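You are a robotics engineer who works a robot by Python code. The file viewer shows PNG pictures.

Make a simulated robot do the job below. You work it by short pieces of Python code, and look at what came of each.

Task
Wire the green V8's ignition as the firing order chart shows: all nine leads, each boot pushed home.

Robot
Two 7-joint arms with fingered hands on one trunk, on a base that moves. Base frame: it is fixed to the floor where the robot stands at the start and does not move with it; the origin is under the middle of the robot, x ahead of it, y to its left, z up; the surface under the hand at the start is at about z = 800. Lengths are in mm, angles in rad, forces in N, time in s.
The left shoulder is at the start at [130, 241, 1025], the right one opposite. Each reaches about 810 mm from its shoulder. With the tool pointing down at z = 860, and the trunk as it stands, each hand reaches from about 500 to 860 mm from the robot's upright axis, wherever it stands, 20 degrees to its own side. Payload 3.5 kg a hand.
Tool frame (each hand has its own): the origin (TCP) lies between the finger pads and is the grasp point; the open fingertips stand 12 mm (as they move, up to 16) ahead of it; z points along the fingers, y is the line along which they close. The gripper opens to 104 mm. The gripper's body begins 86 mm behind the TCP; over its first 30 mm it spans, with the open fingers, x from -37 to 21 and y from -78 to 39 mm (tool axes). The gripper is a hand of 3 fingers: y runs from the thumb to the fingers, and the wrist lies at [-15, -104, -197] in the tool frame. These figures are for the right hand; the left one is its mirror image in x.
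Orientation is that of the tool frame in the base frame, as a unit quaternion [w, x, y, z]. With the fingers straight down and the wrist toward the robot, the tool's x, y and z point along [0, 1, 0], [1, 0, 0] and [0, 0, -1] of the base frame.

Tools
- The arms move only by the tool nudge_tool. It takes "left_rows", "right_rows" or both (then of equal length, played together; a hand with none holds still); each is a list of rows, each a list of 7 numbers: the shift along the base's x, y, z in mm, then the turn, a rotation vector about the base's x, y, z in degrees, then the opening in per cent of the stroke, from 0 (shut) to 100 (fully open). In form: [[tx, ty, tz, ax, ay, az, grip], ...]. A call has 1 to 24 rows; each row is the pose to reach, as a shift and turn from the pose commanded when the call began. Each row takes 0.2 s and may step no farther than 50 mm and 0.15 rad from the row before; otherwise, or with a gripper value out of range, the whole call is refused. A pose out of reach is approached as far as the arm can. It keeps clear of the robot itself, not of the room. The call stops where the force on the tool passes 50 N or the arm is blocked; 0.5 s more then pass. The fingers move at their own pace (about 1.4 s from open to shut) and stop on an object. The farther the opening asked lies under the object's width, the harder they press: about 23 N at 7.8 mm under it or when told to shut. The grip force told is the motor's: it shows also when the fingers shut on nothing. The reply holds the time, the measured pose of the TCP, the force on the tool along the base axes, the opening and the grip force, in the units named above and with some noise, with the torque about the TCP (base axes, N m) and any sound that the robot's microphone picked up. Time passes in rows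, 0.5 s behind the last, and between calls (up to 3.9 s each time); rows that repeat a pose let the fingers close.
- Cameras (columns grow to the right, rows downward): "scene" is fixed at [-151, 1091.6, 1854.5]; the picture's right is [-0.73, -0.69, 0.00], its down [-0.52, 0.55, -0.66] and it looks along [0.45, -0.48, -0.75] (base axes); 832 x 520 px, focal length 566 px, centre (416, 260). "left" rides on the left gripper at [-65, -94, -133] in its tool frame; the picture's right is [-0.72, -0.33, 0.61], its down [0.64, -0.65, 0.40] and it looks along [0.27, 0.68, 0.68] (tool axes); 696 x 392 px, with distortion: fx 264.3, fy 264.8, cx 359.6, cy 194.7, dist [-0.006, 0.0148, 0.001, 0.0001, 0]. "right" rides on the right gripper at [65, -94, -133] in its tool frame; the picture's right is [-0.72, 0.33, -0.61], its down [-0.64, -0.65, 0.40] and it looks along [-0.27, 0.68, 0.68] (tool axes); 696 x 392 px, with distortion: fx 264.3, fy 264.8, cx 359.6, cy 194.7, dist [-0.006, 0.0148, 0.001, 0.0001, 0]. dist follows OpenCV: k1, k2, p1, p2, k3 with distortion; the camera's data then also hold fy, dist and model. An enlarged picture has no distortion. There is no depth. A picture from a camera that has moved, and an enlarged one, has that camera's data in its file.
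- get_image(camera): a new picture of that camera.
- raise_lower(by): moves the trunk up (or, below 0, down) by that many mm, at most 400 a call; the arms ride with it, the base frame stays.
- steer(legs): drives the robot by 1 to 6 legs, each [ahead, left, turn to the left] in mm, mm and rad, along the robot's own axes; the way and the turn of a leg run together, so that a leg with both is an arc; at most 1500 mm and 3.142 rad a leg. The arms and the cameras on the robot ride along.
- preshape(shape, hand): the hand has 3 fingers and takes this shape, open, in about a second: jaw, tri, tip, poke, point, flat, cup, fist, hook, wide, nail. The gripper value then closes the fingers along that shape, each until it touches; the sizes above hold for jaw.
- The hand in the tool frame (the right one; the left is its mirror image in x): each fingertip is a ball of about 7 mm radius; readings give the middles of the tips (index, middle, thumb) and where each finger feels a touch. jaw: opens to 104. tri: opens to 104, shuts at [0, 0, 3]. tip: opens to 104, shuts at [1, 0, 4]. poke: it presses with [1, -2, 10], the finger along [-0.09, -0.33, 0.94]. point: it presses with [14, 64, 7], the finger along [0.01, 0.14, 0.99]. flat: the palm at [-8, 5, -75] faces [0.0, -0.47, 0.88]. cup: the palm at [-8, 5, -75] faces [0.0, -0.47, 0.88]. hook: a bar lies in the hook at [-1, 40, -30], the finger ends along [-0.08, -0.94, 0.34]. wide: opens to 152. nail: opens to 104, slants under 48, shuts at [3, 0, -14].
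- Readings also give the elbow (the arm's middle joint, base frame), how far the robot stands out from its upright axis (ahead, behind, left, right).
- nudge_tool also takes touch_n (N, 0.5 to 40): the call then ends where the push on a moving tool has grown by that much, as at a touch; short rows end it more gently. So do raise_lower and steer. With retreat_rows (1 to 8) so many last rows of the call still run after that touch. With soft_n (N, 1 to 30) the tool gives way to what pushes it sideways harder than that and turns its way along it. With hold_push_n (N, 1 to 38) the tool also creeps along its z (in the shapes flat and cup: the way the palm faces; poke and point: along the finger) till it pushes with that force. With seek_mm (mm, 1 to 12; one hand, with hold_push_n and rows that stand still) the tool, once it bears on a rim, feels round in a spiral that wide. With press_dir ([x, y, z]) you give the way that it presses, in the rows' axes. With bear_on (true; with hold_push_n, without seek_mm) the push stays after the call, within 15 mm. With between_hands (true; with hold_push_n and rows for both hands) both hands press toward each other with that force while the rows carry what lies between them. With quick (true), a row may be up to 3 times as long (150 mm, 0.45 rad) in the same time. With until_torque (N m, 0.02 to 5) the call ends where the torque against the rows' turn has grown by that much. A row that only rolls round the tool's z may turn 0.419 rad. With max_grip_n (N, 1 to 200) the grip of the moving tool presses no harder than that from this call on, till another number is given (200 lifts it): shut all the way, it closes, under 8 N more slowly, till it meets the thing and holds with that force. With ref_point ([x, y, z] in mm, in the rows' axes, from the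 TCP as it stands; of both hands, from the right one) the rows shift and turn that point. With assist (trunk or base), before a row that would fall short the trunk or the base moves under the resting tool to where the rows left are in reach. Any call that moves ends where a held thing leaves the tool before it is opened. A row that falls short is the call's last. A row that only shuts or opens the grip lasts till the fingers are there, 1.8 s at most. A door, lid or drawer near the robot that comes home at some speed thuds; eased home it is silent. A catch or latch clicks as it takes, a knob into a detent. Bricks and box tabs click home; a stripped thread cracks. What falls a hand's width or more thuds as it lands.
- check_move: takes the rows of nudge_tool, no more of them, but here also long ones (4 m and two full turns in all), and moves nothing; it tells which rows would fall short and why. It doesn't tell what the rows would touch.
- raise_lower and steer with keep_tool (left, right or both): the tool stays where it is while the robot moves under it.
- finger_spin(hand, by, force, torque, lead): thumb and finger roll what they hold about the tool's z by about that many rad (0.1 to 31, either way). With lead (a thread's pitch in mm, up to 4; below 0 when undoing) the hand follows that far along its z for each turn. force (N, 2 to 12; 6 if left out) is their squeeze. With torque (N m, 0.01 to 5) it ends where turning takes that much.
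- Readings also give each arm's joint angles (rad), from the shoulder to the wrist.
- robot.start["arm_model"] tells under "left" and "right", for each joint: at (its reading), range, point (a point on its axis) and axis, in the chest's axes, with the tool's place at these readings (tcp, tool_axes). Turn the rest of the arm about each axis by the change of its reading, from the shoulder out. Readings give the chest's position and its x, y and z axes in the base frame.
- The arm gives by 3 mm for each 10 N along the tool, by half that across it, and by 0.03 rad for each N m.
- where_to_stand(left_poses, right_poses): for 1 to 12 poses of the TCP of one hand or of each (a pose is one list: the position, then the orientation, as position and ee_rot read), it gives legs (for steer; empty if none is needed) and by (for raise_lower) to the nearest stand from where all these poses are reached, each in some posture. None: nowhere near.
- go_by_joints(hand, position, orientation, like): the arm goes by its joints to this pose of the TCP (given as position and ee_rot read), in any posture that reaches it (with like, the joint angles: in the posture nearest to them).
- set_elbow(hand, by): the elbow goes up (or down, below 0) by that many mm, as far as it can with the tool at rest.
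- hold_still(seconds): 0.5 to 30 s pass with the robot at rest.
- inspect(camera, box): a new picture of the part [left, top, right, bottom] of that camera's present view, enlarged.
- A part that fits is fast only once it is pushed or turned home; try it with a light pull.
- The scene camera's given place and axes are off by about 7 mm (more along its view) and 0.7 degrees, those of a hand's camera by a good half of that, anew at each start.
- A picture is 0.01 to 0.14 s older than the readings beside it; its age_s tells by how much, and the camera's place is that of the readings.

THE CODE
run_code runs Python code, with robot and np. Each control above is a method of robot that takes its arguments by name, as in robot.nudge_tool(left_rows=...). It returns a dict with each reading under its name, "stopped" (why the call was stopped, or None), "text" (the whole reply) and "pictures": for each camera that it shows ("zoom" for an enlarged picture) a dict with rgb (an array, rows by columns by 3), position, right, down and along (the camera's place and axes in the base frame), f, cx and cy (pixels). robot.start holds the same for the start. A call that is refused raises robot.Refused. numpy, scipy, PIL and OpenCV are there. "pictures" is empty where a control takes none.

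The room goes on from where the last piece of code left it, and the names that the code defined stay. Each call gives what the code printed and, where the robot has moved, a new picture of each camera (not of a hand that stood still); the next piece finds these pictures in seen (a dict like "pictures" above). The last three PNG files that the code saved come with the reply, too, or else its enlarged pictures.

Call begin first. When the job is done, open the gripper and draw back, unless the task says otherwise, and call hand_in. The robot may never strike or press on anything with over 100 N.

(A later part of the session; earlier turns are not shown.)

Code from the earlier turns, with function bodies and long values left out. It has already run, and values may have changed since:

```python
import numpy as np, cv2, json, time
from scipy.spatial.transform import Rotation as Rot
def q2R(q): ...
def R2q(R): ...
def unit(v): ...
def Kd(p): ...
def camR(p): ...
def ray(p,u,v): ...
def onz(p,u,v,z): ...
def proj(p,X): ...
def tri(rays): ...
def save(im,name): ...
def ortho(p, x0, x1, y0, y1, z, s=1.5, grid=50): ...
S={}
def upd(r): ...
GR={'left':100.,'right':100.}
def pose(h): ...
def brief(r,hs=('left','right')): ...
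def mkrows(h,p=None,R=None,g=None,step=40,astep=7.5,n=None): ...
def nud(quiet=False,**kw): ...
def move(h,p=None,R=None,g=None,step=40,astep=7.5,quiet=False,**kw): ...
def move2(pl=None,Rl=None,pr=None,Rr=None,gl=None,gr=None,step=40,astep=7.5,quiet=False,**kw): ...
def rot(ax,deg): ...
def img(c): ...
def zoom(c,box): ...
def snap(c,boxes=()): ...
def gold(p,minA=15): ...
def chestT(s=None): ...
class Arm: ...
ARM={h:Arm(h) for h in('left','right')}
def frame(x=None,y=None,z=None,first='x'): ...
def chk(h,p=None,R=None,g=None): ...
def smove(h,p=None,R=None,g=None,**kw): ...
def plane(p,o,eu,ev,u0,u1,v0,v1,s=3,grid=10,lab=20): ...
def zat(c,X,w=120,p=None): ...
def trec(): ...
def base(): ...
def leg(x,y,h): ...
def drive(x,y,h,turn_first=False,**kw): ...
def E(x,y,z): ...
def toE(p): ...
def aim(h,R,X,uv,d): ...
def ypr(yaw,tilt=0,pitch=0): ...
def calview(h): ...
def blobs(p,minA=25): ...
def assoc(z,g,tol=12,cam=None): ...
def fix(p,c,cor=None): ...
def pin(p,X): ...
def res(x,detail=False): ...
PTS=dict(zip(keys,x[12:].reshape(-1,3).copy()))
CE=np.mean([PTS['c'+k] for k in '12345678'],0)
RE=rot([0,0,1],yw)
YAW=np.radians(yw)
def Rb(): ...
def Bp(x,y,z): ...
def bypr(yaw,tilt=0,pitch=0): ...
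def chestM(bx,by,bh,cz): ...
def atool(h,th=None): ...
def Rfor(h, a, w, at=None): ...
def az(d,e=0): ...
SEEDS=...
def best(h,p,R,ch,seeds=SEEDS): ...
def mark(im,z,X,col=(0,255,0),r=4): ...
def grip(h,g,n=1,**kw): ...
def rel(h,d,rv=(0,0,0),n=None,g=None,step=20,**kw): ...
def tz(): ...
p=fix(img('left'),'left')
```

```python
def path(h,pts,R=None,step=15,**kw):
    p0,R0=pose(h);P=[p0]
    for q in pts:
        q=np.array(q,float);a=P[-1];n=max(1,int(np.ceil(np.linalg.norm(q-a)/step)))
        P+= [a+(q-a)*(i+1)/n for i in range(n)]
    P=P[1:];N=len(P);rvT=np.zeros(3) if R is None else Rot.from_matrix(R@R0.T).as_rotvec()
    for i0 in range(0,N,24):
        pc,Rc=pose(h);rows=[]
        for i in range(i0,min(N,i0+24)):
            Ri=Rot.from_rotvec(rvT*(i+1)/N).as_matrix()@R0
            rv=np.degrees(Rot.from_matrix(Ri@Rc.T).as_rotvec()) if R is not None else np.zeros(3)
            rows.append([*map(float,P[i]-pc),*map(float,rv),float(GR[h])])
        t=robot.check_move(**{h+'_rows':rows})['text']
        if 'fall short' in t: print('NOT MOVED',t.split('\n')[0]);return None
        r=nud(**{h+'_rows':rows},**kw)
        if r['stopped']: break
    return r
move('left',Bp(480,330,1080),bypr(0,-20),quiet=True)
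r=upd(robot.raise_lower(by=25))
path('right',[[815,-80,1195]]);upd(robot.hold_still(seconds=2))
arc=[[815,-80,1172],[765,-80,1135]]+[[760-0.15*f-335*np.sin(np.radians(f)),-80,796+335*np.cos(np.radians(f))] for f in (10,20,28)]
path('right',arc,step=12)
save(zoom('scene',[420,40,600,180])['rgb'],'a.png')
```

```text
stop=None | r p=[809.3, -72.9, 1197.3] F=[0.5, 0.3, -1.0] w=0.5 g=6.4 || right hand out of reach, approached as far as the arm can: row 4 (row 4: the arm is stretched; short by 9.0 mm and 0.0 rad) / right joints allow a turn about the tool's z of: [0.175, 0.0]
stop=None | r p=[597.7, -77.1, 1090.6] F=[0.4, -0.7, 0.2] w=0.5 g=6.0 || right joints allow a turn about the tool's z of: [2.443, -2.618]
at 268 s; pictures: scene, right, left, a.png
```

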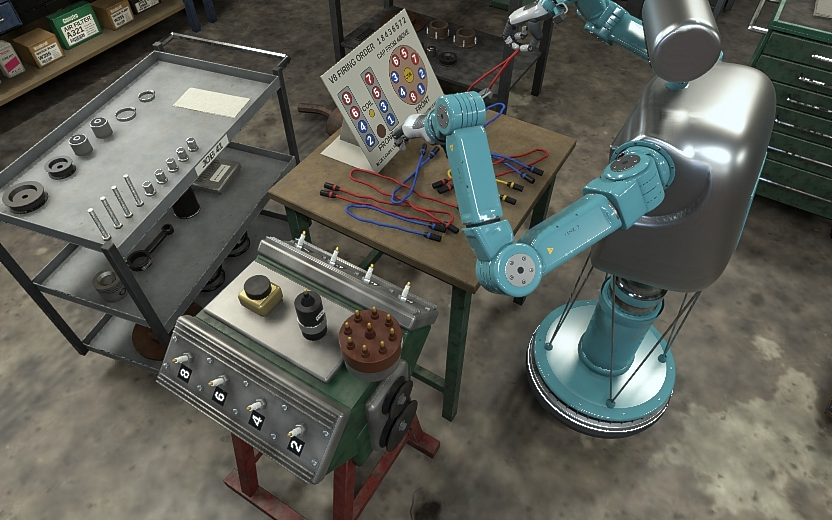

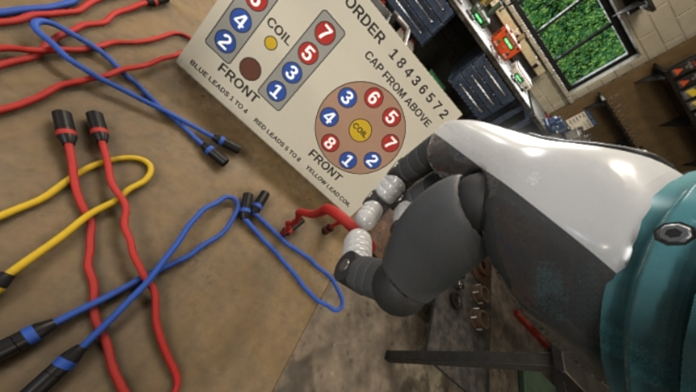

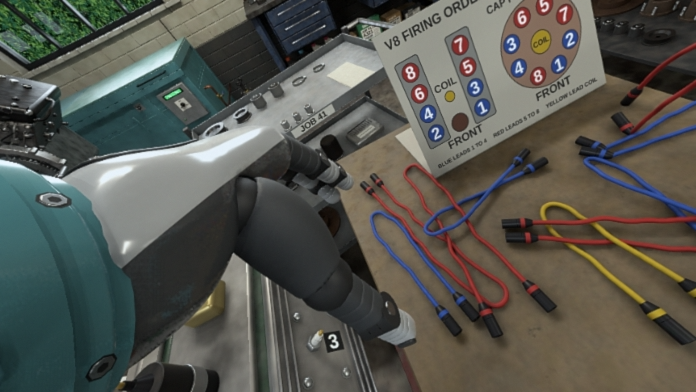

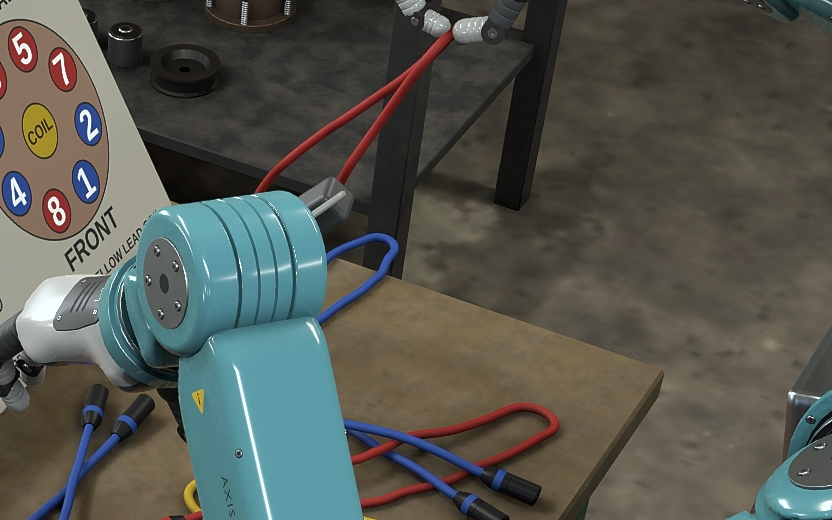

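```python
p=fix(img('left'),'left');save(zoom('left',[560,60,696,170])['rgb'],'a.png')
move('left',Bp(430,420,1080),bypr(10,-20),quiet=True)
r=upd(robot.steer(legs=[[-170,-40,0]],keep_tool='right'));brief(r);print(base())
arc=[[760-0.15*f-335*np.sin(np.radians(f)),-80,796+335*np.cos(np.radians(f))] for f in (38,48,58,68)]
path('right',arc,step=12)
save(zoom('scene',[420,60,600,200])['rgb'],'b.png')
```

```text
stop=None | l p=[247.6, 396.4, 1080.6] F=[-0.7, 0.0, 0.2] w=94.5 g=0.1 | r p=[599.4, -79.0, 1091.4] F=[0.0, 0.9, -0.1] w=0.4 g=6.1
[ -85.2 -107.7    0.2]
stop=None | r p=[439.5, -78.9, 920.9] F=[0.0, -0.5, -0.6] w=0.4 g=5.8 || right joints allow a turn about the tool's z of: [1.92, -3.84]
at 281 s; pictures: scene, right, left, a.png, b.png
```

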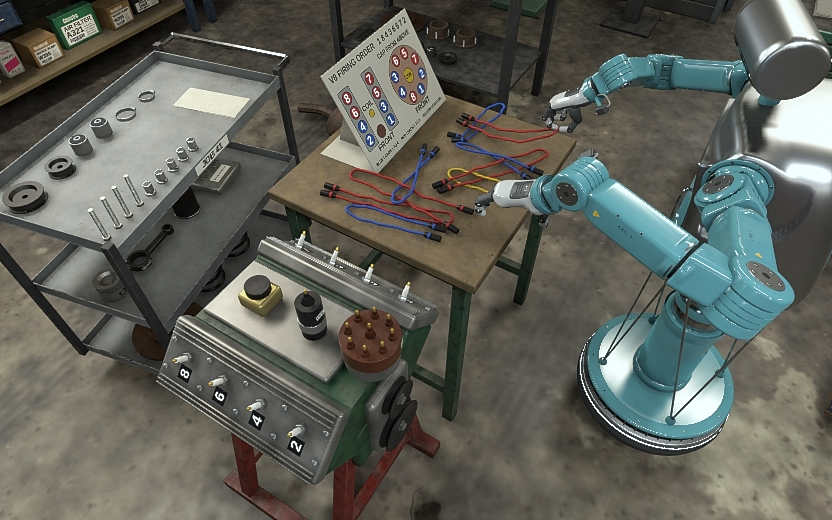

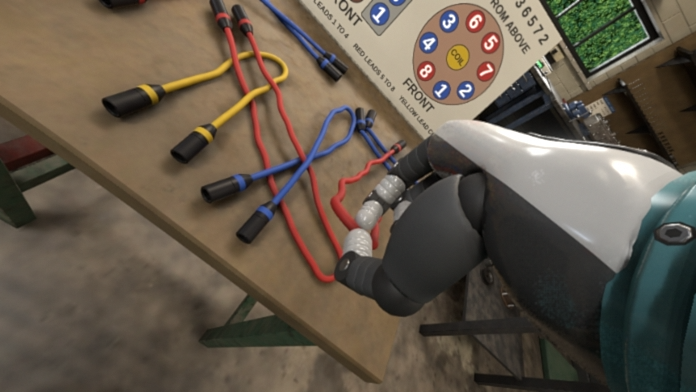

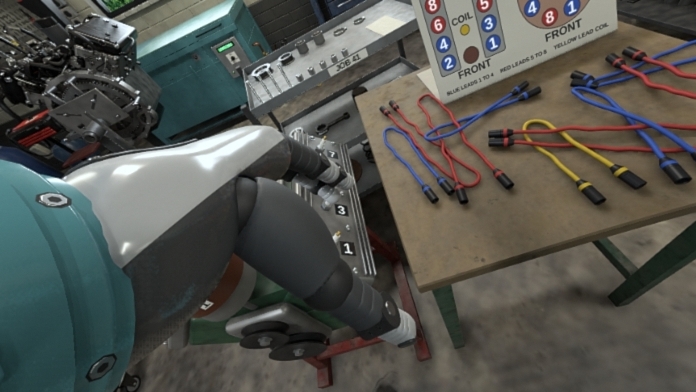

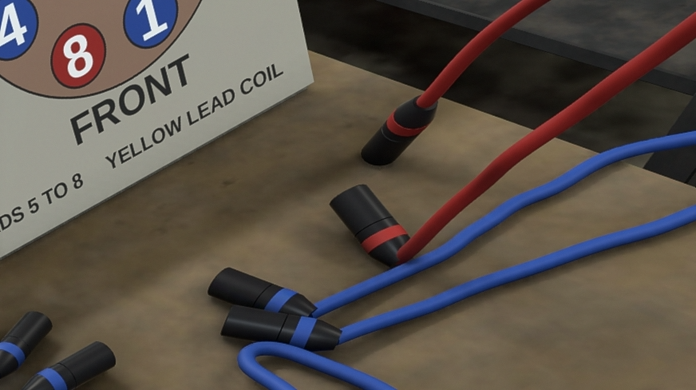

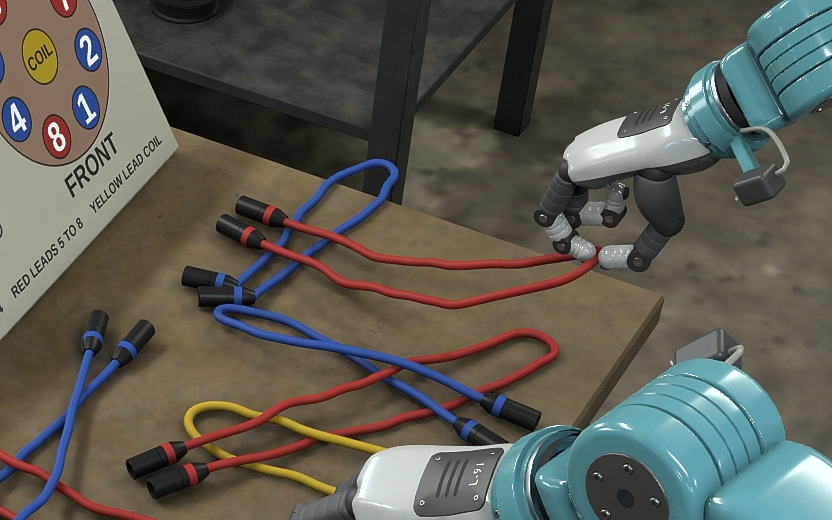

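```python
path('right',[[432,-80,860],[428,-80,822]],step=10)
grip('right',25,3)
rel('right',[0,0,90])
upd(robot.preshape(shape='jaw',hand='right'));GR['right']=100
move('right',[480,-180,1020],ypr(0,10),quiet=True)
drive(70,-130,YAW)
R=ypr(0,10);p=aim('right',R,[750,-70,808],(230,220),290);print(p)
smove('right',p,R)
pa=fix(img('right'),'right');za=fix(zat('right',[750,-65,808],170,pa),'right');save(za['rgb'],'a.png')
save(ortho(za,690,820,-140,10,808,s=5,grid=10),'b.png')
```

```text
stop=None | r p=[427.9, -81.3, 823.5] F=[0.2, 0.4, 0.2] w=0.4 g=5.9 || right joints allow a turn about the tool's z of: [1.745, -3.84]
stop=None | r p=[427.8, -81.4, 823.7] F=[0.5, -1.0, 0.2] w=27.2 g=0.1 || right joints allow a turn about the tool's z of: [1.745, -3.84]
[[2.0, 21.4, -14.2], [-9.0, -4.2, -47.0], [2.7, -21.3, -15.2]] None
stop=None | r p=[426.7, -79.8, 913.0] F=[0.3, -0.5, 0.4] w=27.3 g=0.1 || right joints allow a turn about the tool's z of: [2.269, -3.84]
stop=None | l p=[400.4, 374.2, 1079.3] F=[0.3, 0.1, -0.2] w=94.5 g=0.0 | r p=[632.0, -202.0, 1020.0] F=[-0.2, -0.3, 0.6] w=103.0 g=0.0
base [68.7, -125.4, 0.216]
[ 746.2 -165.4  924.7]
stop=None | r p=[746.2, -165.2, 927.3] F=[-0.4, 1.0, 0.5] w=103.0 g=0.0 || right joints allow a turn about the tool's z of: [1.571, -1.396]
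at 294 s; pictures: scene, right, left, a.png, b.png
```

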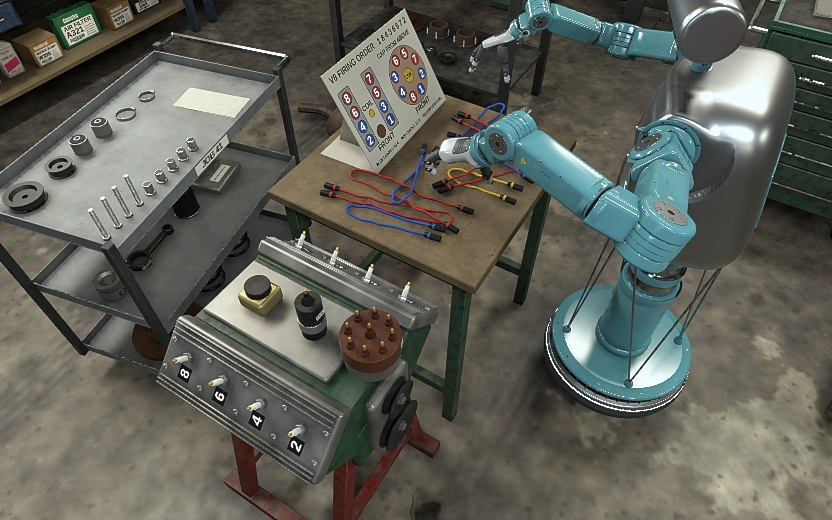

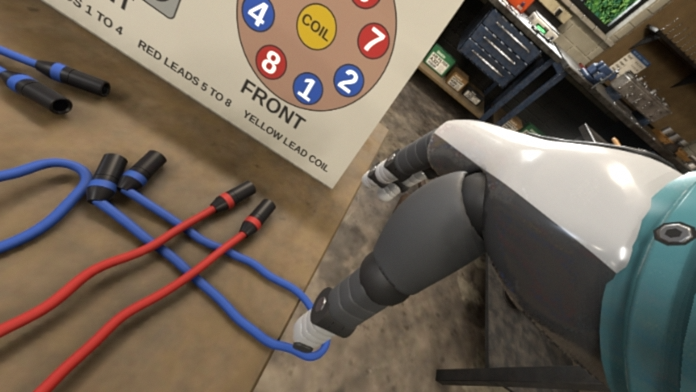

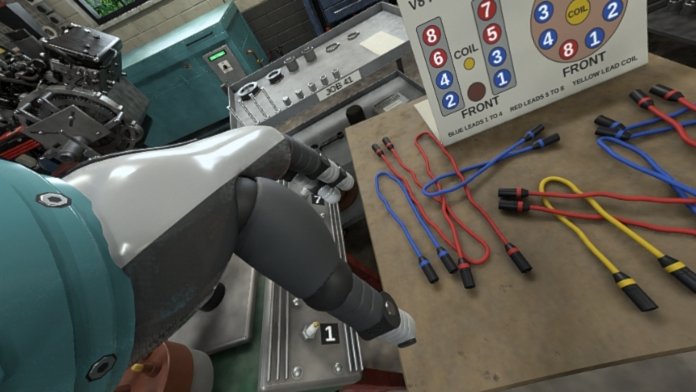

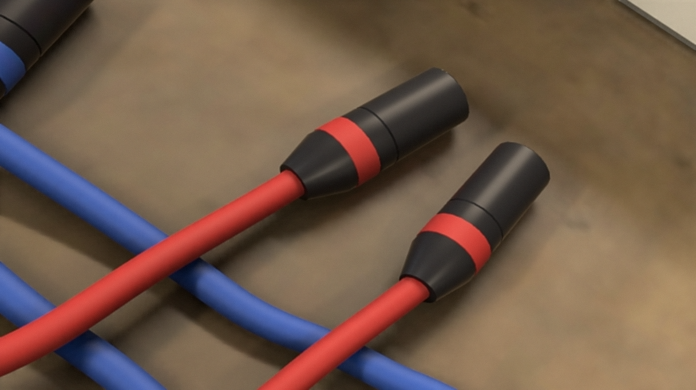

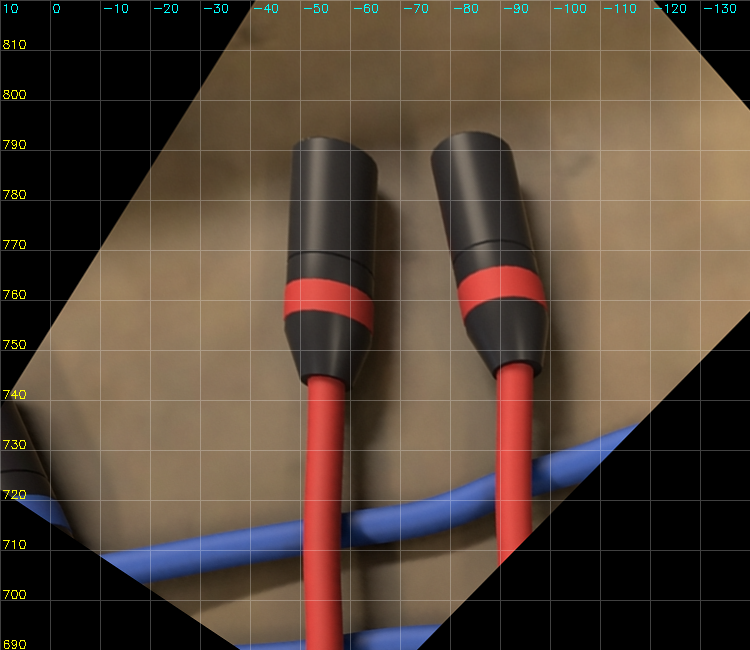

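```python
lib4=r'''
def hand_caps(h,op=16):
    d=(op-16)/2
    C=[((0,-15-d,2.5),(0,-26-d*.8,-19),8),((0,-26-d*.8,-19),(0,-34-d*.5,-52),10),((0,-34-d*.5,-52),(0,-28,-95),14),
       ((6,15+d,4),(8,25+d*.8,-12),7.5),((8,25+d*.8,-12),(10,33+d*.5,-37),8.5),((10,33+d*.5,-37),(12,30,-82),9),
       ((-11,15+d,4),(-14,30+d*.8,-7),7.5),((-14,30+d*.8,-7),(-19,43+d*.5,-33),8.5),((-19,43+d*.5,-33),(-17,36,-80),9),
       ((-5,15,-100),(-10,-45,-130),27),((-15,-65,-145),(-15,-104,-197),48),((65,-94,-140),(70,-100,-150),28)]
    P=[];Rr=[]
    for a,b,r in C:
        n=max(2,int(np.linalg.norm(np.subtract(a,b))/(r*.6))+1)
        for t in np.linspace(0,1,n): P.append(np.array(a)*(1-t)+np.array(b)*t);Rr.append(r)
    P=np.array(P,float)
    if h=='left': P[:,0]*=-1
    return P,np.array(Rr,float)
def axis_of(k):
    if k[0]=='p': return RE@unit([0,-1 if int(k[1])%2==0 else 1,-1])
    return np.array([0,0,-1.])
def tip_of(k): return PTS[k]-axis_of(k)*5
ENG=21.
def home_of(k): return tip_of(k)+axis_of(k)*ENG
FIT=set()
def dseg(P,a,b):
    ab=b-a;t=np.clip((P-a)@ab/(ab@ab),0,1);return np.linalg.norm(P-a-t[:,None]*ab,axis=1)
def dcyl(Q,cx,cy,r,z0,z1):
    dr=np.hypot(Q[:,0]-cx,Q[:,1]-cy)-r;dz=np.maximum(Q[:,2]-z1,z0-Q[:,2])
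    return np.where((dr>0)&(dz>0),np.hypot(dr,dz),np.maximum(dr,dz))
def dbox(Q,lo,hi):
    d=np.maximum(np.array(lo)-Q,Q-np.array(hi));return np.linalg.norm(np.maximum(d,0),axis=1)+np.minimum(d.max(1),0)
def clear(P,Rr,skip=None,fit=None):
    fit=FIT if fit is None else fit
    Q=(P-CE)@RE;D={}
    D['cap']=dcyl(Q,0,0,63,880,945);D['coilbody']=dcyl(Q,150,0,28,860,950);D['carb']=dbox(Q,[250,-42,860],[335,42,925])
    D['top']=dbox(Q,[-20,-125,600],[420,125,872]);D['pulley']=dbox(Q,[-75,-70,600],[0,70,850])
    for s in(1,-1):
        n=unit([0,s,1]);t=unit([0,s,-1]);o=np.array([0,s*208,845.])
        L=np.c_[Q[:,0],(Q-o)@t,(Q-o)@n];D['cover%d'%s]=dbox(L,[-25,-80,-200],[415,80,-38])
    D['table']=dbox(Q,[-40,-930,0],[640,-290,800])
    for k in PTS:
        if k==skip: continue
        a=axis_of(k)
        D[k]=dseg(P,home_of(k)-a*4,home_of(k)-a*36)-8 if k in fit else dseg(P,tip_of(k)+a*4,tip_of(k)+a*(40 if k[0]=='p' else 25))-5
    m={k:float((v-Rr).min()) for k,v in D.items()};k=min(m,key=m.get);return round(m[k],1),k
def hand_clear(h,p,R,skip=None,fit=None,op=16):
    P,Rr=hand_caps(h,op);return clear(p+P@R.T,Rr,skip,fit)
def arm_pts(h,q,ch):
    _,_,pts,_=ARM[h].fk(q,ch);P=[pts[1]*(1-t)+pts[3]*t for t in np.linspace(0,1,8)]+[pts[3]*(1-t)+pts[5]*t for t in np.linspace(0,1,8)]
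    return np.array(P),np.full(16,58.)
def wdir(k,phi):
    # way the fingers point across the post; phi 0: toward the engine's rear; for plugs phi>0: pointing down the cover
    if k[0]=='p':
        s=1 if int(k[1])%2==0 else -1
        return RE@(np.array([1,0,0])*np.cos(np.radians(phi))+unit([0,s,-1])*np.sin(np.radians(phi)))
    return RE@az(phi)
def mouth_t(h,at,s=24): return np.array([0,0,3.5])+at*s
def ins_pose(h,k,phi,at=None,mt=None,up=0):
    at=atool(h) if at is None else at;mt=mouth_t(h,at) if mt is None else mt
    a=axis_of(k);R=Rfor(h,a,wdir(k,phi),at);return home_of(k)-a*up-R@mt,R
'''
open('lib4.py','w').write(lib4); exec(lib4)
print(toE([330,410,800]),toE([440,-200,800]))
TH=np.radians(80)
for h,k,fit in [('right','c5',set()),('left','c6',{'c5'}),('right','cC',{'c5','c6'}),('right','c7',{'c5','c6','cC'}),('right','c2',{'c7','c1','cC'}),('left','c3',{'c6','c4','cC'}),('left','p5',set()),('right','p5',{'p7'}),('right','p6',set()),('left','coil',{'c5','c6','cC'})]:
    print(h,k,[(phi,)+hand_clear(h,*ins_pose(h,k,phi),skip=k,fit=fit) for phi in range(-180,180,15) if hand_clear(h,*ins_pose(h,k,phi),skip=k,fit=fit)[0]>-3])
```

```text
[ -54.4 -305.4  800. ] [ -79.  -924.8  800. ]
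right c5 [(-135, -2.8, 'c6'), (-60, -0.8, 'cC'), (0, -2.9, 'c7'), (45, 0.1, 'cC'), (60, -1.0, 'c2'), (75, 0.9, 'c7'), (105, -2.5, 'c7'), (120, 1.8, 'c7'), (135, 5.4, 'c7'), (150, 7.6, 'c7'), (165, -0.1, 'coil')]
left c6 [(-165, -0.1, 'coil'), (-150, 4.6, 'c5'), (-135, 5.3, 'c3'), (-120, 1.7, 'c3'), (-105, -2.6, 'c3'), (-75, 0.7, 'c3'), (-60, -1.2, 'c4'), (-45, 0.1, 'cC'), (0, -2.8, 'c3')]
right cC [(-60, -0.4, 'c8'), (-15, -0.3, 'c1'), (30, -0.3, 'c2'), (75, -1.9, 'c5')]
right c7 [(15, -1.2, 'c1'), (30, 0.8, 'c2'), (60, -2.5, 'c2'), (75, 1.8, 'c2'), (90, 5.4, 'c2'), (105, 4.7, 'c5'), (120, 2.5, 'c5')]
right c2 [(-30, -1.3, 'c8'), (45, 0.5, 'c1'), (60, 3.3, 'c1'), (75, 2.5, 'c7')]
left c3 [(-120, 2.5, 'c6'), (-105, 3.3, 'c4'), (-90, 0.5, 'c4'), (-15, -1.0, 'c8')]
left p5 [(-165, -1.2, 'p7'), (-150, -1.7, 'table'), (45, 8.7, 'cover-1'), (60, 10.9, 'cover-1'), (75, 24.4, 'cover-1'), (90, 24.4, 'cover-1'), (105, 24.4, 'cover-1'), (120, 24.4, 'cover-1'), (135, 19.1, 'p7'), (150, 1.7, 'p7')]
right p5 [(30, 0.9, 'p3'), (45, 18.3, 'p3'), (60, 24.4, 'cover-1'), (75, 24.4, 'cover-1'), (90, 24.4, 'cover-1'), (105, 24.4, 'cover-1'), (120, 10.9, 'cover-1'), (135, 8.7, 'cover-1'), (150, -0.3, 'p7')]
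right p6 [(-165, -0.5, 'p8'), (-150, 9.6, 'cover1'), (-135, 9.6, 'cover1'), (-120, 11.7, 'cover1'), (-105, 25.3, 'cover1'), (-90, 25.3, 'cover1'), (-75, 25.3, 'cover1'), (-60, 25.3, 'cover1'), (-45, 18.8, 'p4'), (-30, 1.4, 'p4'), (45, 9.6, 'cover1'), (60, 12.1, 'cover1'), (75, 25.3, 'cover1'), (90, 25.3, 'cover1'), (105, 25.3, 'cover1'), (120, 25.3, 'cover1'), (135, 18.0, 'p8'), (150, 0.6, 'p8')]
left coil [(-180, 14.8, 'coilbody'), (-165, 14.8, 'coilbody'), (-150, 14.8, 'coilbody'), (-135, 14.8, 'coilbody'), (-120, 14.8, 'coilbody'), (-105, 14.8, 'coilbody'), (-90, 14.8, 'coilbody'), (-75, 14.8, 'coilbody'), (-60, 9.2, 'c3'), (45, 13.8, 'c5'), (60, 14.7, 'coilbody'), (75, 14.7, 'coilbody'), (90, 14.7, 'coilbody'), (105, 14.7, 'coilbody'), (120, 14.7, 'coilbody'), (135, 14.7, 'coilbody'), (150, 14.7, 'coilbody'), (165, 14.8, 'coilbody')]
at 294 s; pictures: none, as the robot has not moved
```

```python
def stand(xe,ye,dh): p=E(xe,ye,0);return (p[0],p[1],YAW+np.radians(dh))
def base_ok(xe,ye):
    Q=np.array([[xe,ye,700.]])
    return min(dbox(Q,[-75,-930,0],[640,-295,800])[0],dbox(Q,[-75,-260,0],[430,260,900])[0])>=320
def search(jobs,xs=(-400,-470,-550),ys=(-200,-100,0,100,200),hs=(-30,-15,0,15,30),czs=(1050,1150,1250),top=6):
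    out=[]
    for xe in xs:
      for ye in ys:
        if not base_ok(xe,ye): continue
        for dh in hs:
          for cz in czs:
            ch=chestM(*stand(xe,ye,dh),cz);ms=[];qs=[]
            for h,p,R in jobs:
                sh=ch[0]+ch[1]@np.array([20,240 if h=='left' else -240,0]);wr=p+R@np.array([15 if h=='left' else -15,-104,-197])
                if not 250<np.linalg.norm(sh-wr)<590: ms=None;break
                o=best(h,p,R,ch,SEEDS[:2])
                if o is None: ms=None;break
                ms.append(o[0]);qs.append((np.round(o[1],1).tolist(),clear(*arm_pts(h,o[1],ch))))
            if ms: out.append((round(min(ms),2),xe,ye,dh,cz,qs))
    out.sort(key=lambda t:-t[0])
    for o in out[:top]: print(o)
    print(len(out));return out
t=time.time()
o=search([('right',*ins_pose('right','c5',135))],ys=(-100,0,100,200),hs=(-15,0,15,30))
o=search([('left',*ins_pose('left','p5',60))],ys=(-400,-300,-200,-100),hs=(-30,-15,0,15),czs=(1050,1150))
print(time.time()-t)
```

```text
(0.83, -470, -100, 15, 1150, [([0.8, 0.4, -0.4, 1.5, 1.9, -1.2, 0.3], (85.5, 'p1'))])
(0.82, -470, -100, 30, 1250, [([0.4, 0.5, -0.1, 1.4, 1.9, -1.2, 0.0], (95.2, 'p3'))])
(0.81, -400, -100, 30, 1250, [([0.2, 0.6, -0.1, 1.7, 1.9, -1.0, 0.1], (95.2, 'p3'))])
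(0.79, -400, -100, 15, 1250, [([0.5, 0.4, -0.4, 1.4, 1.9, -1.1, 0.1], (95.2, 'p3'))])
(0.78, -400, 0, 30, 1250, [([-0.1, 0.7, 0.1, 1.7, 2.1, -1.2, -0.0], (95.2, 'p3'))])
(0.77, -550, -100, 30, 1050, [([0.8, 0.8, -0.1, 1.6, 2.0, -1.2, 0.5], (36.6, 'table'))])
106
(1.08, -550, -400, -15, 1150, [([0.8, 0.7, -0.5, 1.2, 0.4, -0.5, 1.1], (-0.7, 'cap'))])
(1.03, -550, -400, -30, 1150, [([0.3, 1.1, -0.2, 1.5, 0.1, -0.4, 1.8], (-7.4, 'cap'))])
(0.98, -550, -300, -30, 1150, [([0.5, 0.8, -0.2, 1.5, 0.1, -0.6, 1.5], (-31.1, 'cap'))])
(0.98, -550, -200, -30, 1150, [([0.6, 0.6, -0.3, 1.5, -0.1, -0.8, 1.5], (-44.2, 'cap'))])
(0.9, -550, -400, -15, 1050, [([0.9, 0.9, -0.4, 1.6, 0.5, -0.7, 1.3], (-21.2, 'cap'))])
(0.89, -550, -300, -15, 1050, [([1.0, 0.7, -0.5, 1.6, 0.2, -0.9, 1.4], (-40.6, 'cap'))])
83
2.9445745944976807
at 294 s; pictures: none, as the robot has not moved
```

```python
def search(h,k,phis,xs=(-400,-470,-550),ys=(-200,-100,0,100,200),hs=(-30,-15,0,15,30),czs=(1050,1150,1250),top=6,at=None,mt=None,want=90):
    out=[]
    for phi in phis:
      p,R=ins_pose(h,k,phi,at,mt);hc=hand_clear(h,p,R,k);wr=p+R@np.array([15 if h=='left' else -15,-104,-197])
      for xe in xs:
        for ye in ys:
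          if not base_ok(xe,ye): continue
          for dh in hs:
            for cz in czs:
              ch=chestM(*stand(xe,ye,dh),cz);sh=ch[0]+ch[1]@np.array([20,240 if h=='left' else -240,0])
              if not 250<np.linalg.norm(sh-wr)<590: continue
              o=best(h,p,R,ch,SEEDS[:2])
              if o is None: continue
              ac=clear(*arm_pts(h,o[1],ch))
              out.append((round(min(o[0],.7)+min(ac[0],want)/100+.05*o[0],2),phi,xe,ye,dh,cz,round(o[0],2),np.round(o[1],1).tolist(),ac,hc,toE(wr).round().tolist()))
    out.sort(key=lambda t:-t[0])
    for o in out[:top]: print(o)
    print(len(out));return out
for phi in (60,75,90,105):
    o=search('left','p5',[phi],xs=(-400,-470),ys=(-600,-500,-400,-300,-200),hs=(-15,0,15,30),czs=(1150,1250,1350),top=3)
```

```text
(0.95, 60, -400, -600, -15, 1250, 1.16, [0.1, 1.0, -0.3, 1.2, 0.3, 0.1, 1.5], (19.2, 'cover-1'), (10.9, 'cover-1'), [56.0, -142.0, 950.0])
(0.95, 60, -470, -600, -15, 1150, 1.21, [0.6, 1.3, -0.7, 1.3, 0.8, 0.0, 1.3], (19.2, 'cover-1'), (10.9, 'cover-1'), [56.0, -142.0, 950.0])
(0.94, 60, -400, -600, 0, 1250, 0.88, [0.9, 0.8, -1.4, 0.9, 0.9, 0.2, 1.1], (19.2, 'cover-1'), (10.9, 'cover-1'), [56.0, -142.0, 950.0])
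59
(1.01, 75, -400, -600, -15, 1250, 0.96, [0.3, 0.8, 0.1, 1.0, 1.6, -0.7, -0.4], (26.3, 'cap'), (24.4, 'cover-1'), [93.0, -111.0, 982.0])
(0.99, 75, -400, -500, -15, 1350, 0.65, [0.4, 0.4, 0.4, 0.7, 1.3, -0.7, -0.7], (31.2, 'cap'), (24.4, 'cover-1'), [93.0, -111.0, 982.0])
(0.95, 75, -400, -600, -15, 1150, 0.92, [0.3, 0.7, 0.6, 1.4, 1.2, -1.1, -0.0], (20.7, 'cap'), (24.4, 'cover-1'), [93.0, -111.0, 982.0])
52
(0.97, 90, -400, -600, 0, 1150, 0.81, [1.0, 0.7, -0.5, 0.8, 1.5, -1.1, -0.2], (23.1, 'coilbody'), (24.4, 'cover-1'), [142.0, -87.0, 1006.0])
(0.96, 90, -400, -600, -15, 1150, 0.96, [0.4, 1.2, -0.2, 1.1, 1.9, -0.9, -0.1], (21.6, 'c7'), (24.4, 'cover-1'), [142.0, -87.0, 1006.0])
(0.96, 90, -400, -300, -15, 1350, 0.7, [0.7, 0.4, -0.8, 0.7, 1.4, -0.4, 0.1], (23.1, 'coilbody'), (24.4, 'cover-1'), [142.0, -87.0, 1006.0])
38
(0.97, 105, -400, -400, -15, 1250, 0.89, [0.8, 0.7, -0.6, 0.9, 1.5, -1.0, 0.0], (22.3, 'coil'), (24.4, 'cover-1'), [197.0, -72.0, 1020.0])
(0.95, 105, -400, -600, -15, 1150, 0.6, [1.0, 1.0, -0.4, 0.6, 1.7, -1.4, -0.3], (32.7, 'coil'), (24.4, 'cover-1'), [197.0, -72.0, 1020.0])
(0.92, 105, -400, -500, 0, 1150, 0.69, [1.2, 0.6, -0.6, 0.7, 1.5, -1.2, -0.1], (19.1, 'c7'), (24.4, 'cover-1'), [197.0, -72.0, 1020.0])
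17
at 294 s; pictures: none, as the robot has not moved
```

```python
lib5=r'''
from scipy.ndimage import map_coordinates, gaussian_filter
from scipy.optimize import least_squares
BR=8.0;BL=44.
def rad(s): return BR if s<=33 else BR-(s-33)*3/11
def boot_samples(m,u,c):
    # m mouth centre, u from mouth to cable; returns 3d point, 3d outward step, kind
    v=c-(m+u*22);vp=unit(v-u*(v@u));sd=np.cross(u,vp);out=[]
    dperp=np.linalg.norm(v-u*(v@u));k=min(BR/dperp,.99)
    for s in list(np.arange(2,33,1.5))+[35,37,39,41,43]:
        for sg in(1,-1):
            n=sg*sd*np.sqrt(1-k*k)+vp*k
            if s>33:
                kk=np.clip(-3/11*(v@u)/dperp,-.9,.9)+k;n=sg*sd*np.sqrt(max(0,1-kk*kk))+vp*kk
            out.append((m+u*s+n*rad(s),sg*sd,'side',s))
    for a in np.radians(np.arange(-70,71,10)):
        n=vp*np.cos(a)+sd*np.sin(a)
        out.append((m+u*27+n*BR,-u,'band',27));out.append((m+u*33+n*BR,u,'band',33))
        f=1 if (c-m)@u>0 else -1
        out.append((m+(f*vp*np.cos(a)+sd*np.sin(a))*BR,-u,'rim',0))
    return out
def colmask(rgb):
    hsv=cv2.cvtColor(rgb,cv2.COLOR_RGB2HSV).astype(float)
    r,g,b=[rgb[...,i].astype(float) for i in range(3)]
    red=(r>1.7*g)&(r>55);blue=(b>1.3*r)&(b>1.15*g)&(b>45);yel=(hsv[...,0]>17)&(hsv[...,0]<33)&(hsv[...,1]>150)&(hsv[...,2]>70)
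    return red|blue|yel
def prep(z):
    if 'F' not in z:
        rgb=z['rgb'];L=np.log(gaussian_filter(rgb.astype(float),(.8,.8,0))+12)
        z['F']=L;z['col']=colmask(cv2.GaussianBlur(rgb,(3,3),0)).astype(float);z['V']=gaussian_filter(rgb.max(2).astype(float),1)
    return z
def uvp(z,X):
    Xc=(np.atleast_2d(X)-z['position'])@camR(z);return np.c_[Xc[:,0]/Xc[:,2]*z['f']+z['cx']-.5,Xc[:,1]/Xc[:,2]*z['f']+z['cy']-.5],Xc[:,2]
def samp(A,P): return map_coordinates(A,[P[...,1],P[...,0]],order=1,mode='nearest')
def fit_boot(zs,m,u,wins=(4,3,2,1.2,1.2),prior=None,vmax=95):
    m=np.array(m,float);u=unit(u);info=None
    for w in wins:
        T=[]
        for iz,z in enumerate(zs):
            prep(z);sm=boot_samples(m,u,z['position']);X=np.array([s[0] for s in sm]);N=np.array([s[1] for s in sm])
            uv,d=uvp(z,X);uv2,_=uvp(z,X+N*.5);n=uv2-uv;sc=z['f']/d
            side=np.array([s[2]=='side' for s in sm])
            # normal to the contour in the picture
            ax=uvp(z,X+u*.5)[0]-uv;ax/=np.linalg.norm(ax,axis=1)[:,None]+1e-9;pr=np.c_[-ax[:,1],ax[:,0]]
            n=np.where(side[:,None],pr*np.sign((pr*n).sum(1))[:,None],n/(np.linalg.norm(n,axis=1)[:,None]+1e-9))
            ts=np.arange(-w,w+.01,.1);P=uv[:,None]+n[:,None]*ts[None,:,None]*sc[:,None,None]
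            dd=np.maximum(1.3,.35*sc)[:,None,None]*n[:,None]
            g=np.sqrt(sum((samp(z['F'][...,c],P+dd)-samp(z['F'][...,c],P-dd))**2 for c in range(3)))
            ci=samp(z['col'],P-1.6*dd);co=samp(z['col'],P+1.6*dd);vi=samp(z['V'],P-1.6*dd);vo=samp(z['V'],P+1.6*dd)
            H,W=z['V'].shape
            for i,s in enumerate(sm):
                if not(3<uv[i,0]<W-4 and 3<uv[i,1]<H-4): continue
                if s[2]=='band': ok=(ci[i]>.5)&(co[i]<.5)&(vo[i]<vmax)
                elif s[2]=='side' and 27.5<s[3]<32.5: ok=(ci[i]>.5)&(co[i]<.5)
                else: ok=(vi[i]<vmax)&(ci[i]<.5)&(vo[i]>vi[i]-6)
                gi=np.minimum(g[i],1.2)*ok*(1-.35*(ts/w)**2)+1e-3*g[i]*ok;j=int(gi.argmax())
                if gi[j]>.16: T.append((iz,i,P[i,j],n[i],sc[i],1.5 if s[2]=='band' else 1.))
        e1=unit(np.cross(u,[.3,.5,.81]));e2=np.cross(u,e1);c0=m+u*22
        def un(x): uu=unit(u+e1*x[3]/22+e2*x[4]/22);return c0+x[:3]-uu*22,uu
        iz=np.array([t[0] for t in T]);ii=np.array([t[1] for t in T]);PP=np.array([t[2] for t in T]);NN=np.array([t[3] for t in T]);SC=np.array([t[4] for t in T]);WT=np.array([t[5] for t in T])
        def rs(x):
            mm,uu=un(x);r=np.zeros(len(T))
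            for a,z in enumerate(zs):
                k=iz==a
                if k.any():
                    X=np.array([s[0] for s in boot_samples(mm,uu,z['position'])])[ii[k]]
                    r[k]=((uvp(z,X)[0]-PP[k])*NN[k]).sum(1)/SC[k]*WT[k]
            return np.r_[r,x*.03,prior(mm,uu) if prior else []]
        so=least_squares(rs,np.zeros(5),loss='cauchy',f_scale=max(.25,w/5),max_nfev=12)
        m,u=un(so.x);r=so.fun[:len(T)];info=[(int(((iz==a)&(np.abs(r)<.6)).sum()),int((iz==a).sum())) for a in range(len(zs))]
    return m,u,info
def draw_boot(z,m,u,im=None,col=(0,255,0)):
    im=z['rgb'].copy() if im is None else im
    for p in uvp(z,np.array([s[0] for s in boot_samples(m,u,z['position'])]))[0]: cv2.circle(im,(int(round(p[0])),int(round(p[1]))),1,col,-1)
    return im
def crop(im,z,X,w=300,h=300):
    c=uvp(z,X)[0][0];x0=int(np.clip(c[0]-w/2,0,max(0,im.shape[1]-w)));y0=int(np.clip(c[1]-h/2,0,max(0,im.shape[0]-h)))
    o=np.zeros((h,w,3),np.uint8);t=im[y0:y0+h,x0:x0+w];o[:t.shape[0],:t.shape[1]]=t;return o
def look(c,X,w=116):
    p=fix(img(c),c);return fix(zat(c,X,w,p),c)
def show_fit(zs,m,u,name='a.png',w=440,h=380):
    save(np.hstack([crop(draw_boot(z,m,u),z,m+u*22,w,h) for z in zs]),name)
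'''
open('lib5.py','w').write(lib5); exec(lib5)
zb=look('left',[765,-72,808],116)
t=time.time()
for m0,u0 in [([789,-84,808],-az(11)),([788,-57,808],-az(-2))]:
    m,u,info=fit_boot([za,zb],m0,u0);print(m,np.round(u,3).tolist(),info,time.time()-t)
    show_fit([za,zb],m,u,'a.png' if m0[1]<-70 else 'b.png')
    if m0[1]<-70: mR,uR=m,u
```

```text
[788.9 -84.1 806.9] [-0.976, -0.215, 0.029] [(88, 90), (41, 77)] 0.4057755470275879
[787.9 -56.9 807.9] [-0.999, 0.042, -0.013] [(88, 91), (42, 79)] 0.8398621082305908
at 296 s; pictures: a.png, b.png
```

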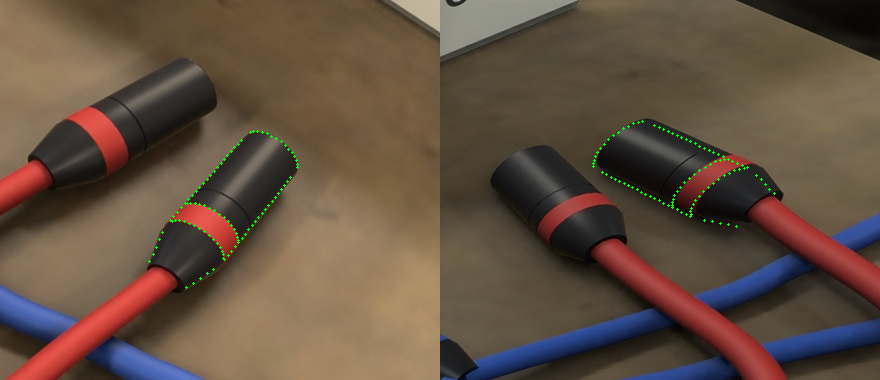

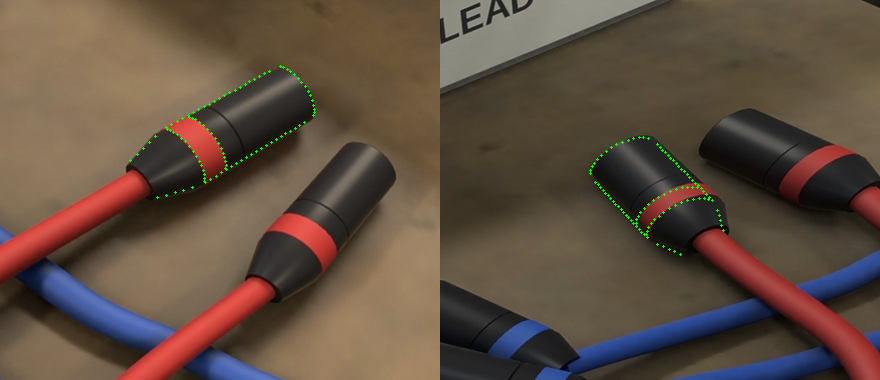

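```python
def fit_multi(zs,m,u,dd=(-5,0,5),tt=(-12,0,12),**kw):
    m=np.array(m,float);u=unit(u);c=m+u*22;v=unit(c-zs[0]['position']);ax=unit(np.cross(u,v));bs=None
    for d in dd:
        for t in tt:
            uu=rot(ax,t)@u
            try: r=fit_boot(zs,c+v*d-uu*22,uu,**kw)
            except Exception as e: continue
            sc=sum(a for a,b in r[2])
            if bs is None or sc>bs[0]: bs=(sc,r)
    return bs[1]
mR,uR,info=fit_multi([za,zb],mR,uR);print(mR,np.round(uR,3).tolist(),info);show_fit([za,zb],mR,uR)
m,u,info=fit_multi([za,zb],[788,-57,808],-az(-2));print(m,np.round(u,3).tolist(),info);show_fit([za,zb],m,u,'b.png')
```

```text
[788.3 -84.4 808.2] [-0.976, -0.212, 0.042] [(83, 90), (74, 90)]
[787.5 -57.1 808.7] [-0.999, 0.04, -0.01] [(87, 91), (52, 87)]
at 296 s; pictures: a.png, b.png
```

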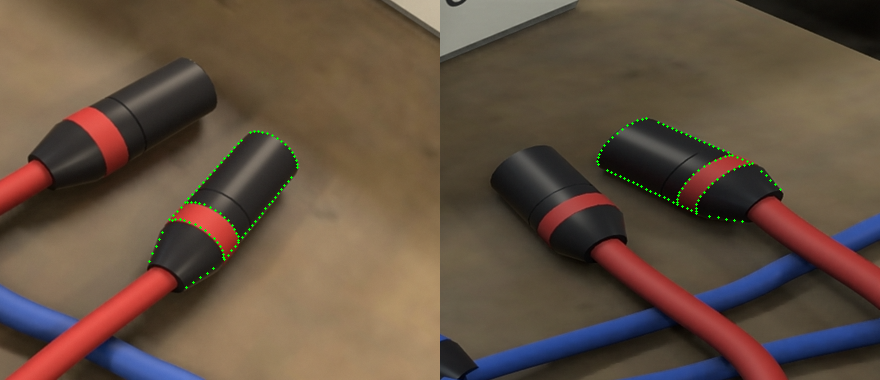

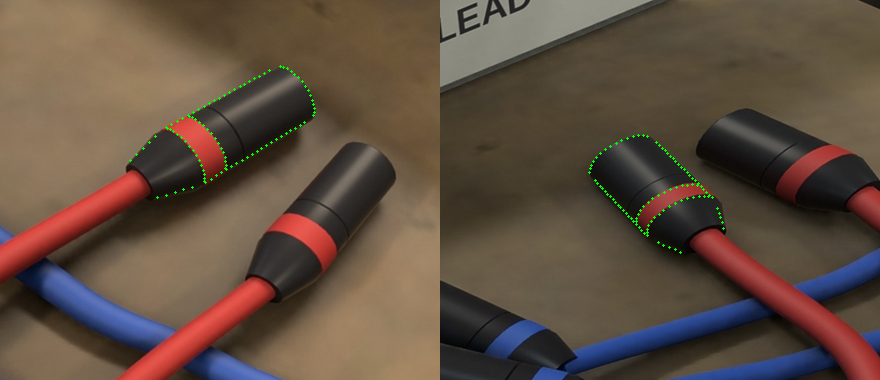

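```python
def pick_pose(h,m,u,s=24,th=None,w=(0,0,-1)):
    at=atool(h,th);R=Rfor(h,-np.array(u),w,at);return np.array(m)-R@mouth_t(h,at,s),R
uR2=unit([uR[0],uR[1],0])
pp,Rp=pick_pose('right',mR,uR2);print(pp)
smove('right',[730,-110,900],Rp,g=22)
smove('right',pp+[0,0,28]-Rp[:,1]*1.5,Rp)
print(S['right_joint angles'],S['right_fingertips'])
z=look('right',mR+uR*22,140);im=draw_boot(z,mR,uR);p_,R_=pose('right')
mark(im,z,p_+np.array(S['right_fingertips'])@R_.T,(255,255,0));save(im,'a.png')
z=look('left',mR+uR*22+[0,0,20],116);save(z['rgb'],'b.png')
```

```text
[764.2 -89.6 811.7]
stop=None | r p=[730.6, -111.3, 896.7] F=[-0.1, 0.4, -0.7] w=23.7 g=0.1 || right joints allow a turn about the tool's z of: [3.316, -0.349]
NOT MOVED: right hand would fall short: row 2 (row 2: the arm is stretched; short by 5.0 mm and 0.0 rad; the last pose is in reach with the trunk moved by -100.0 mm; with assist the robot looks for a place from which the rows are in reach)
[1.421, 0.337, -0.897, 0.929, 1.508, -1.375, -1.216] [[5.8, 17.4, 4.4], [-10.8, 18.9, 4.7], [0.2, -20.1, 2.4]]
at 301 s; pictures: scene, right, a.png, b.png
```

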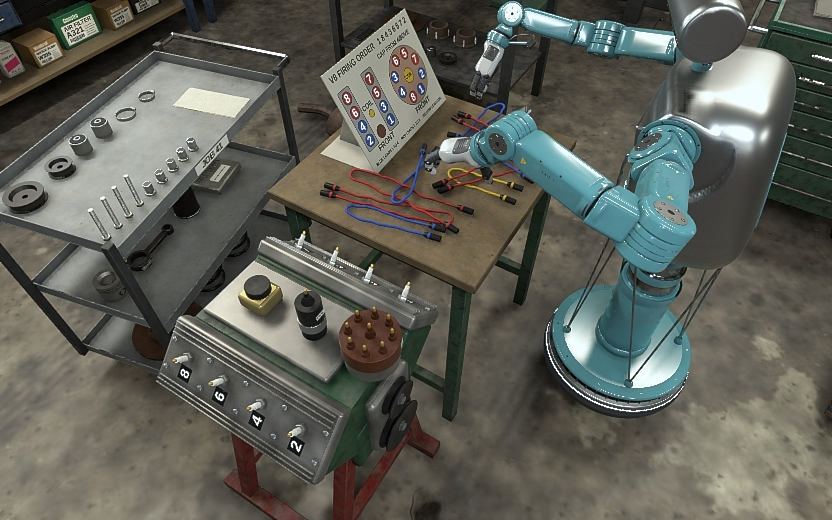

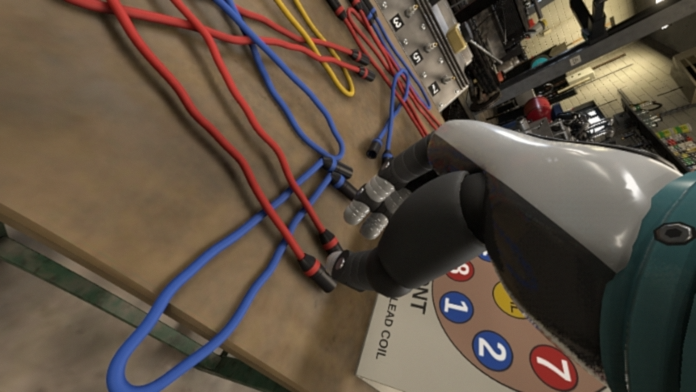

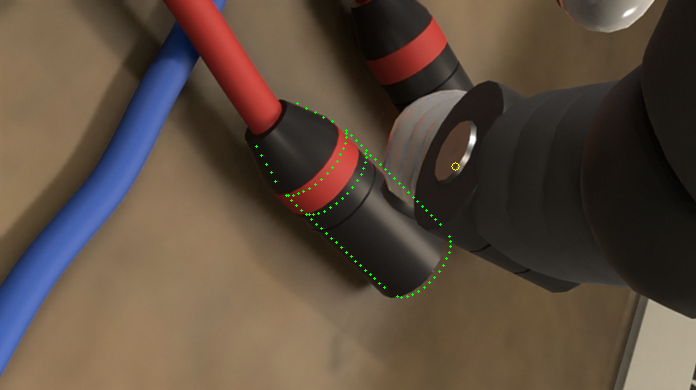

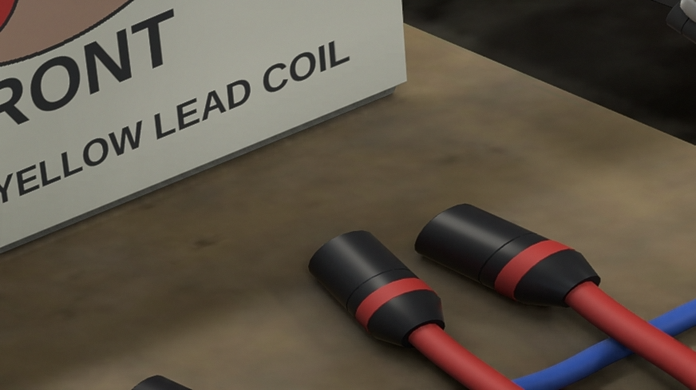

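```python
r=upd(robot.raise_lower(by=-100,keep_tool='both'));brief(r);print(S['chest position'])
zc_=look('right',mR+uR*22,140)
mR2,uR_,info=fit_multi([za,zc_],mR,uR);print(mR2,np.round(uR_,3).tolist(),info);show_fit([za,zc_],mR2,uR_,'b.png')
pp,Rp=pick_pose('right',mR2,unit([uR_[0],uR_[1],0]));print(pp)
smove('right',pp+[0,0,28]-Rp[:,1]*1.5,Rp)
print(S['right_joint angles'],S['right_fingertips'])
z=look('right',mR+uR*22,140);im=draw_boot(z,mR2,uR_);p_,R_=pose('right')
mark(im,z,p_+np.array(S['right_fingertips'])@R_.T,(255,255,0));save(im,'a.png')
```

```text
stop=None | l p=[400.3, 374.0, 1080.8] F=[0.2, -0.1, -0.1] w=94.5 g=0.1 | r p=[731.0, -111.2, 899.4] F=[-0.3, 0.2, 0.5] w=23.7 g=0.1
[175.5, -104.2, 1034.9]
[788.4 -84.4 806.8] [-0.98, -0.198, 0.002] [(48, 86), (78, 87)]
[764.3 -89.2 810.2]
stop=None | r p=[765.6, -88.9, 837.5] F=[-0.6, -0.3, 0.5] w=23.7 g=0.1 || right joints allow a turn about the tool's z of: [3.316, -0.349]
[1.606, 0.318, -0.892, 0.967, 1.487, -1.428, -1.103] [[5.8, 17.4, 4.4], [-10.8, 18.9, 4.7], [0.2, -20.1, 2.4]]
at 309 s; pictures: scene, right, b.png, a.png
```

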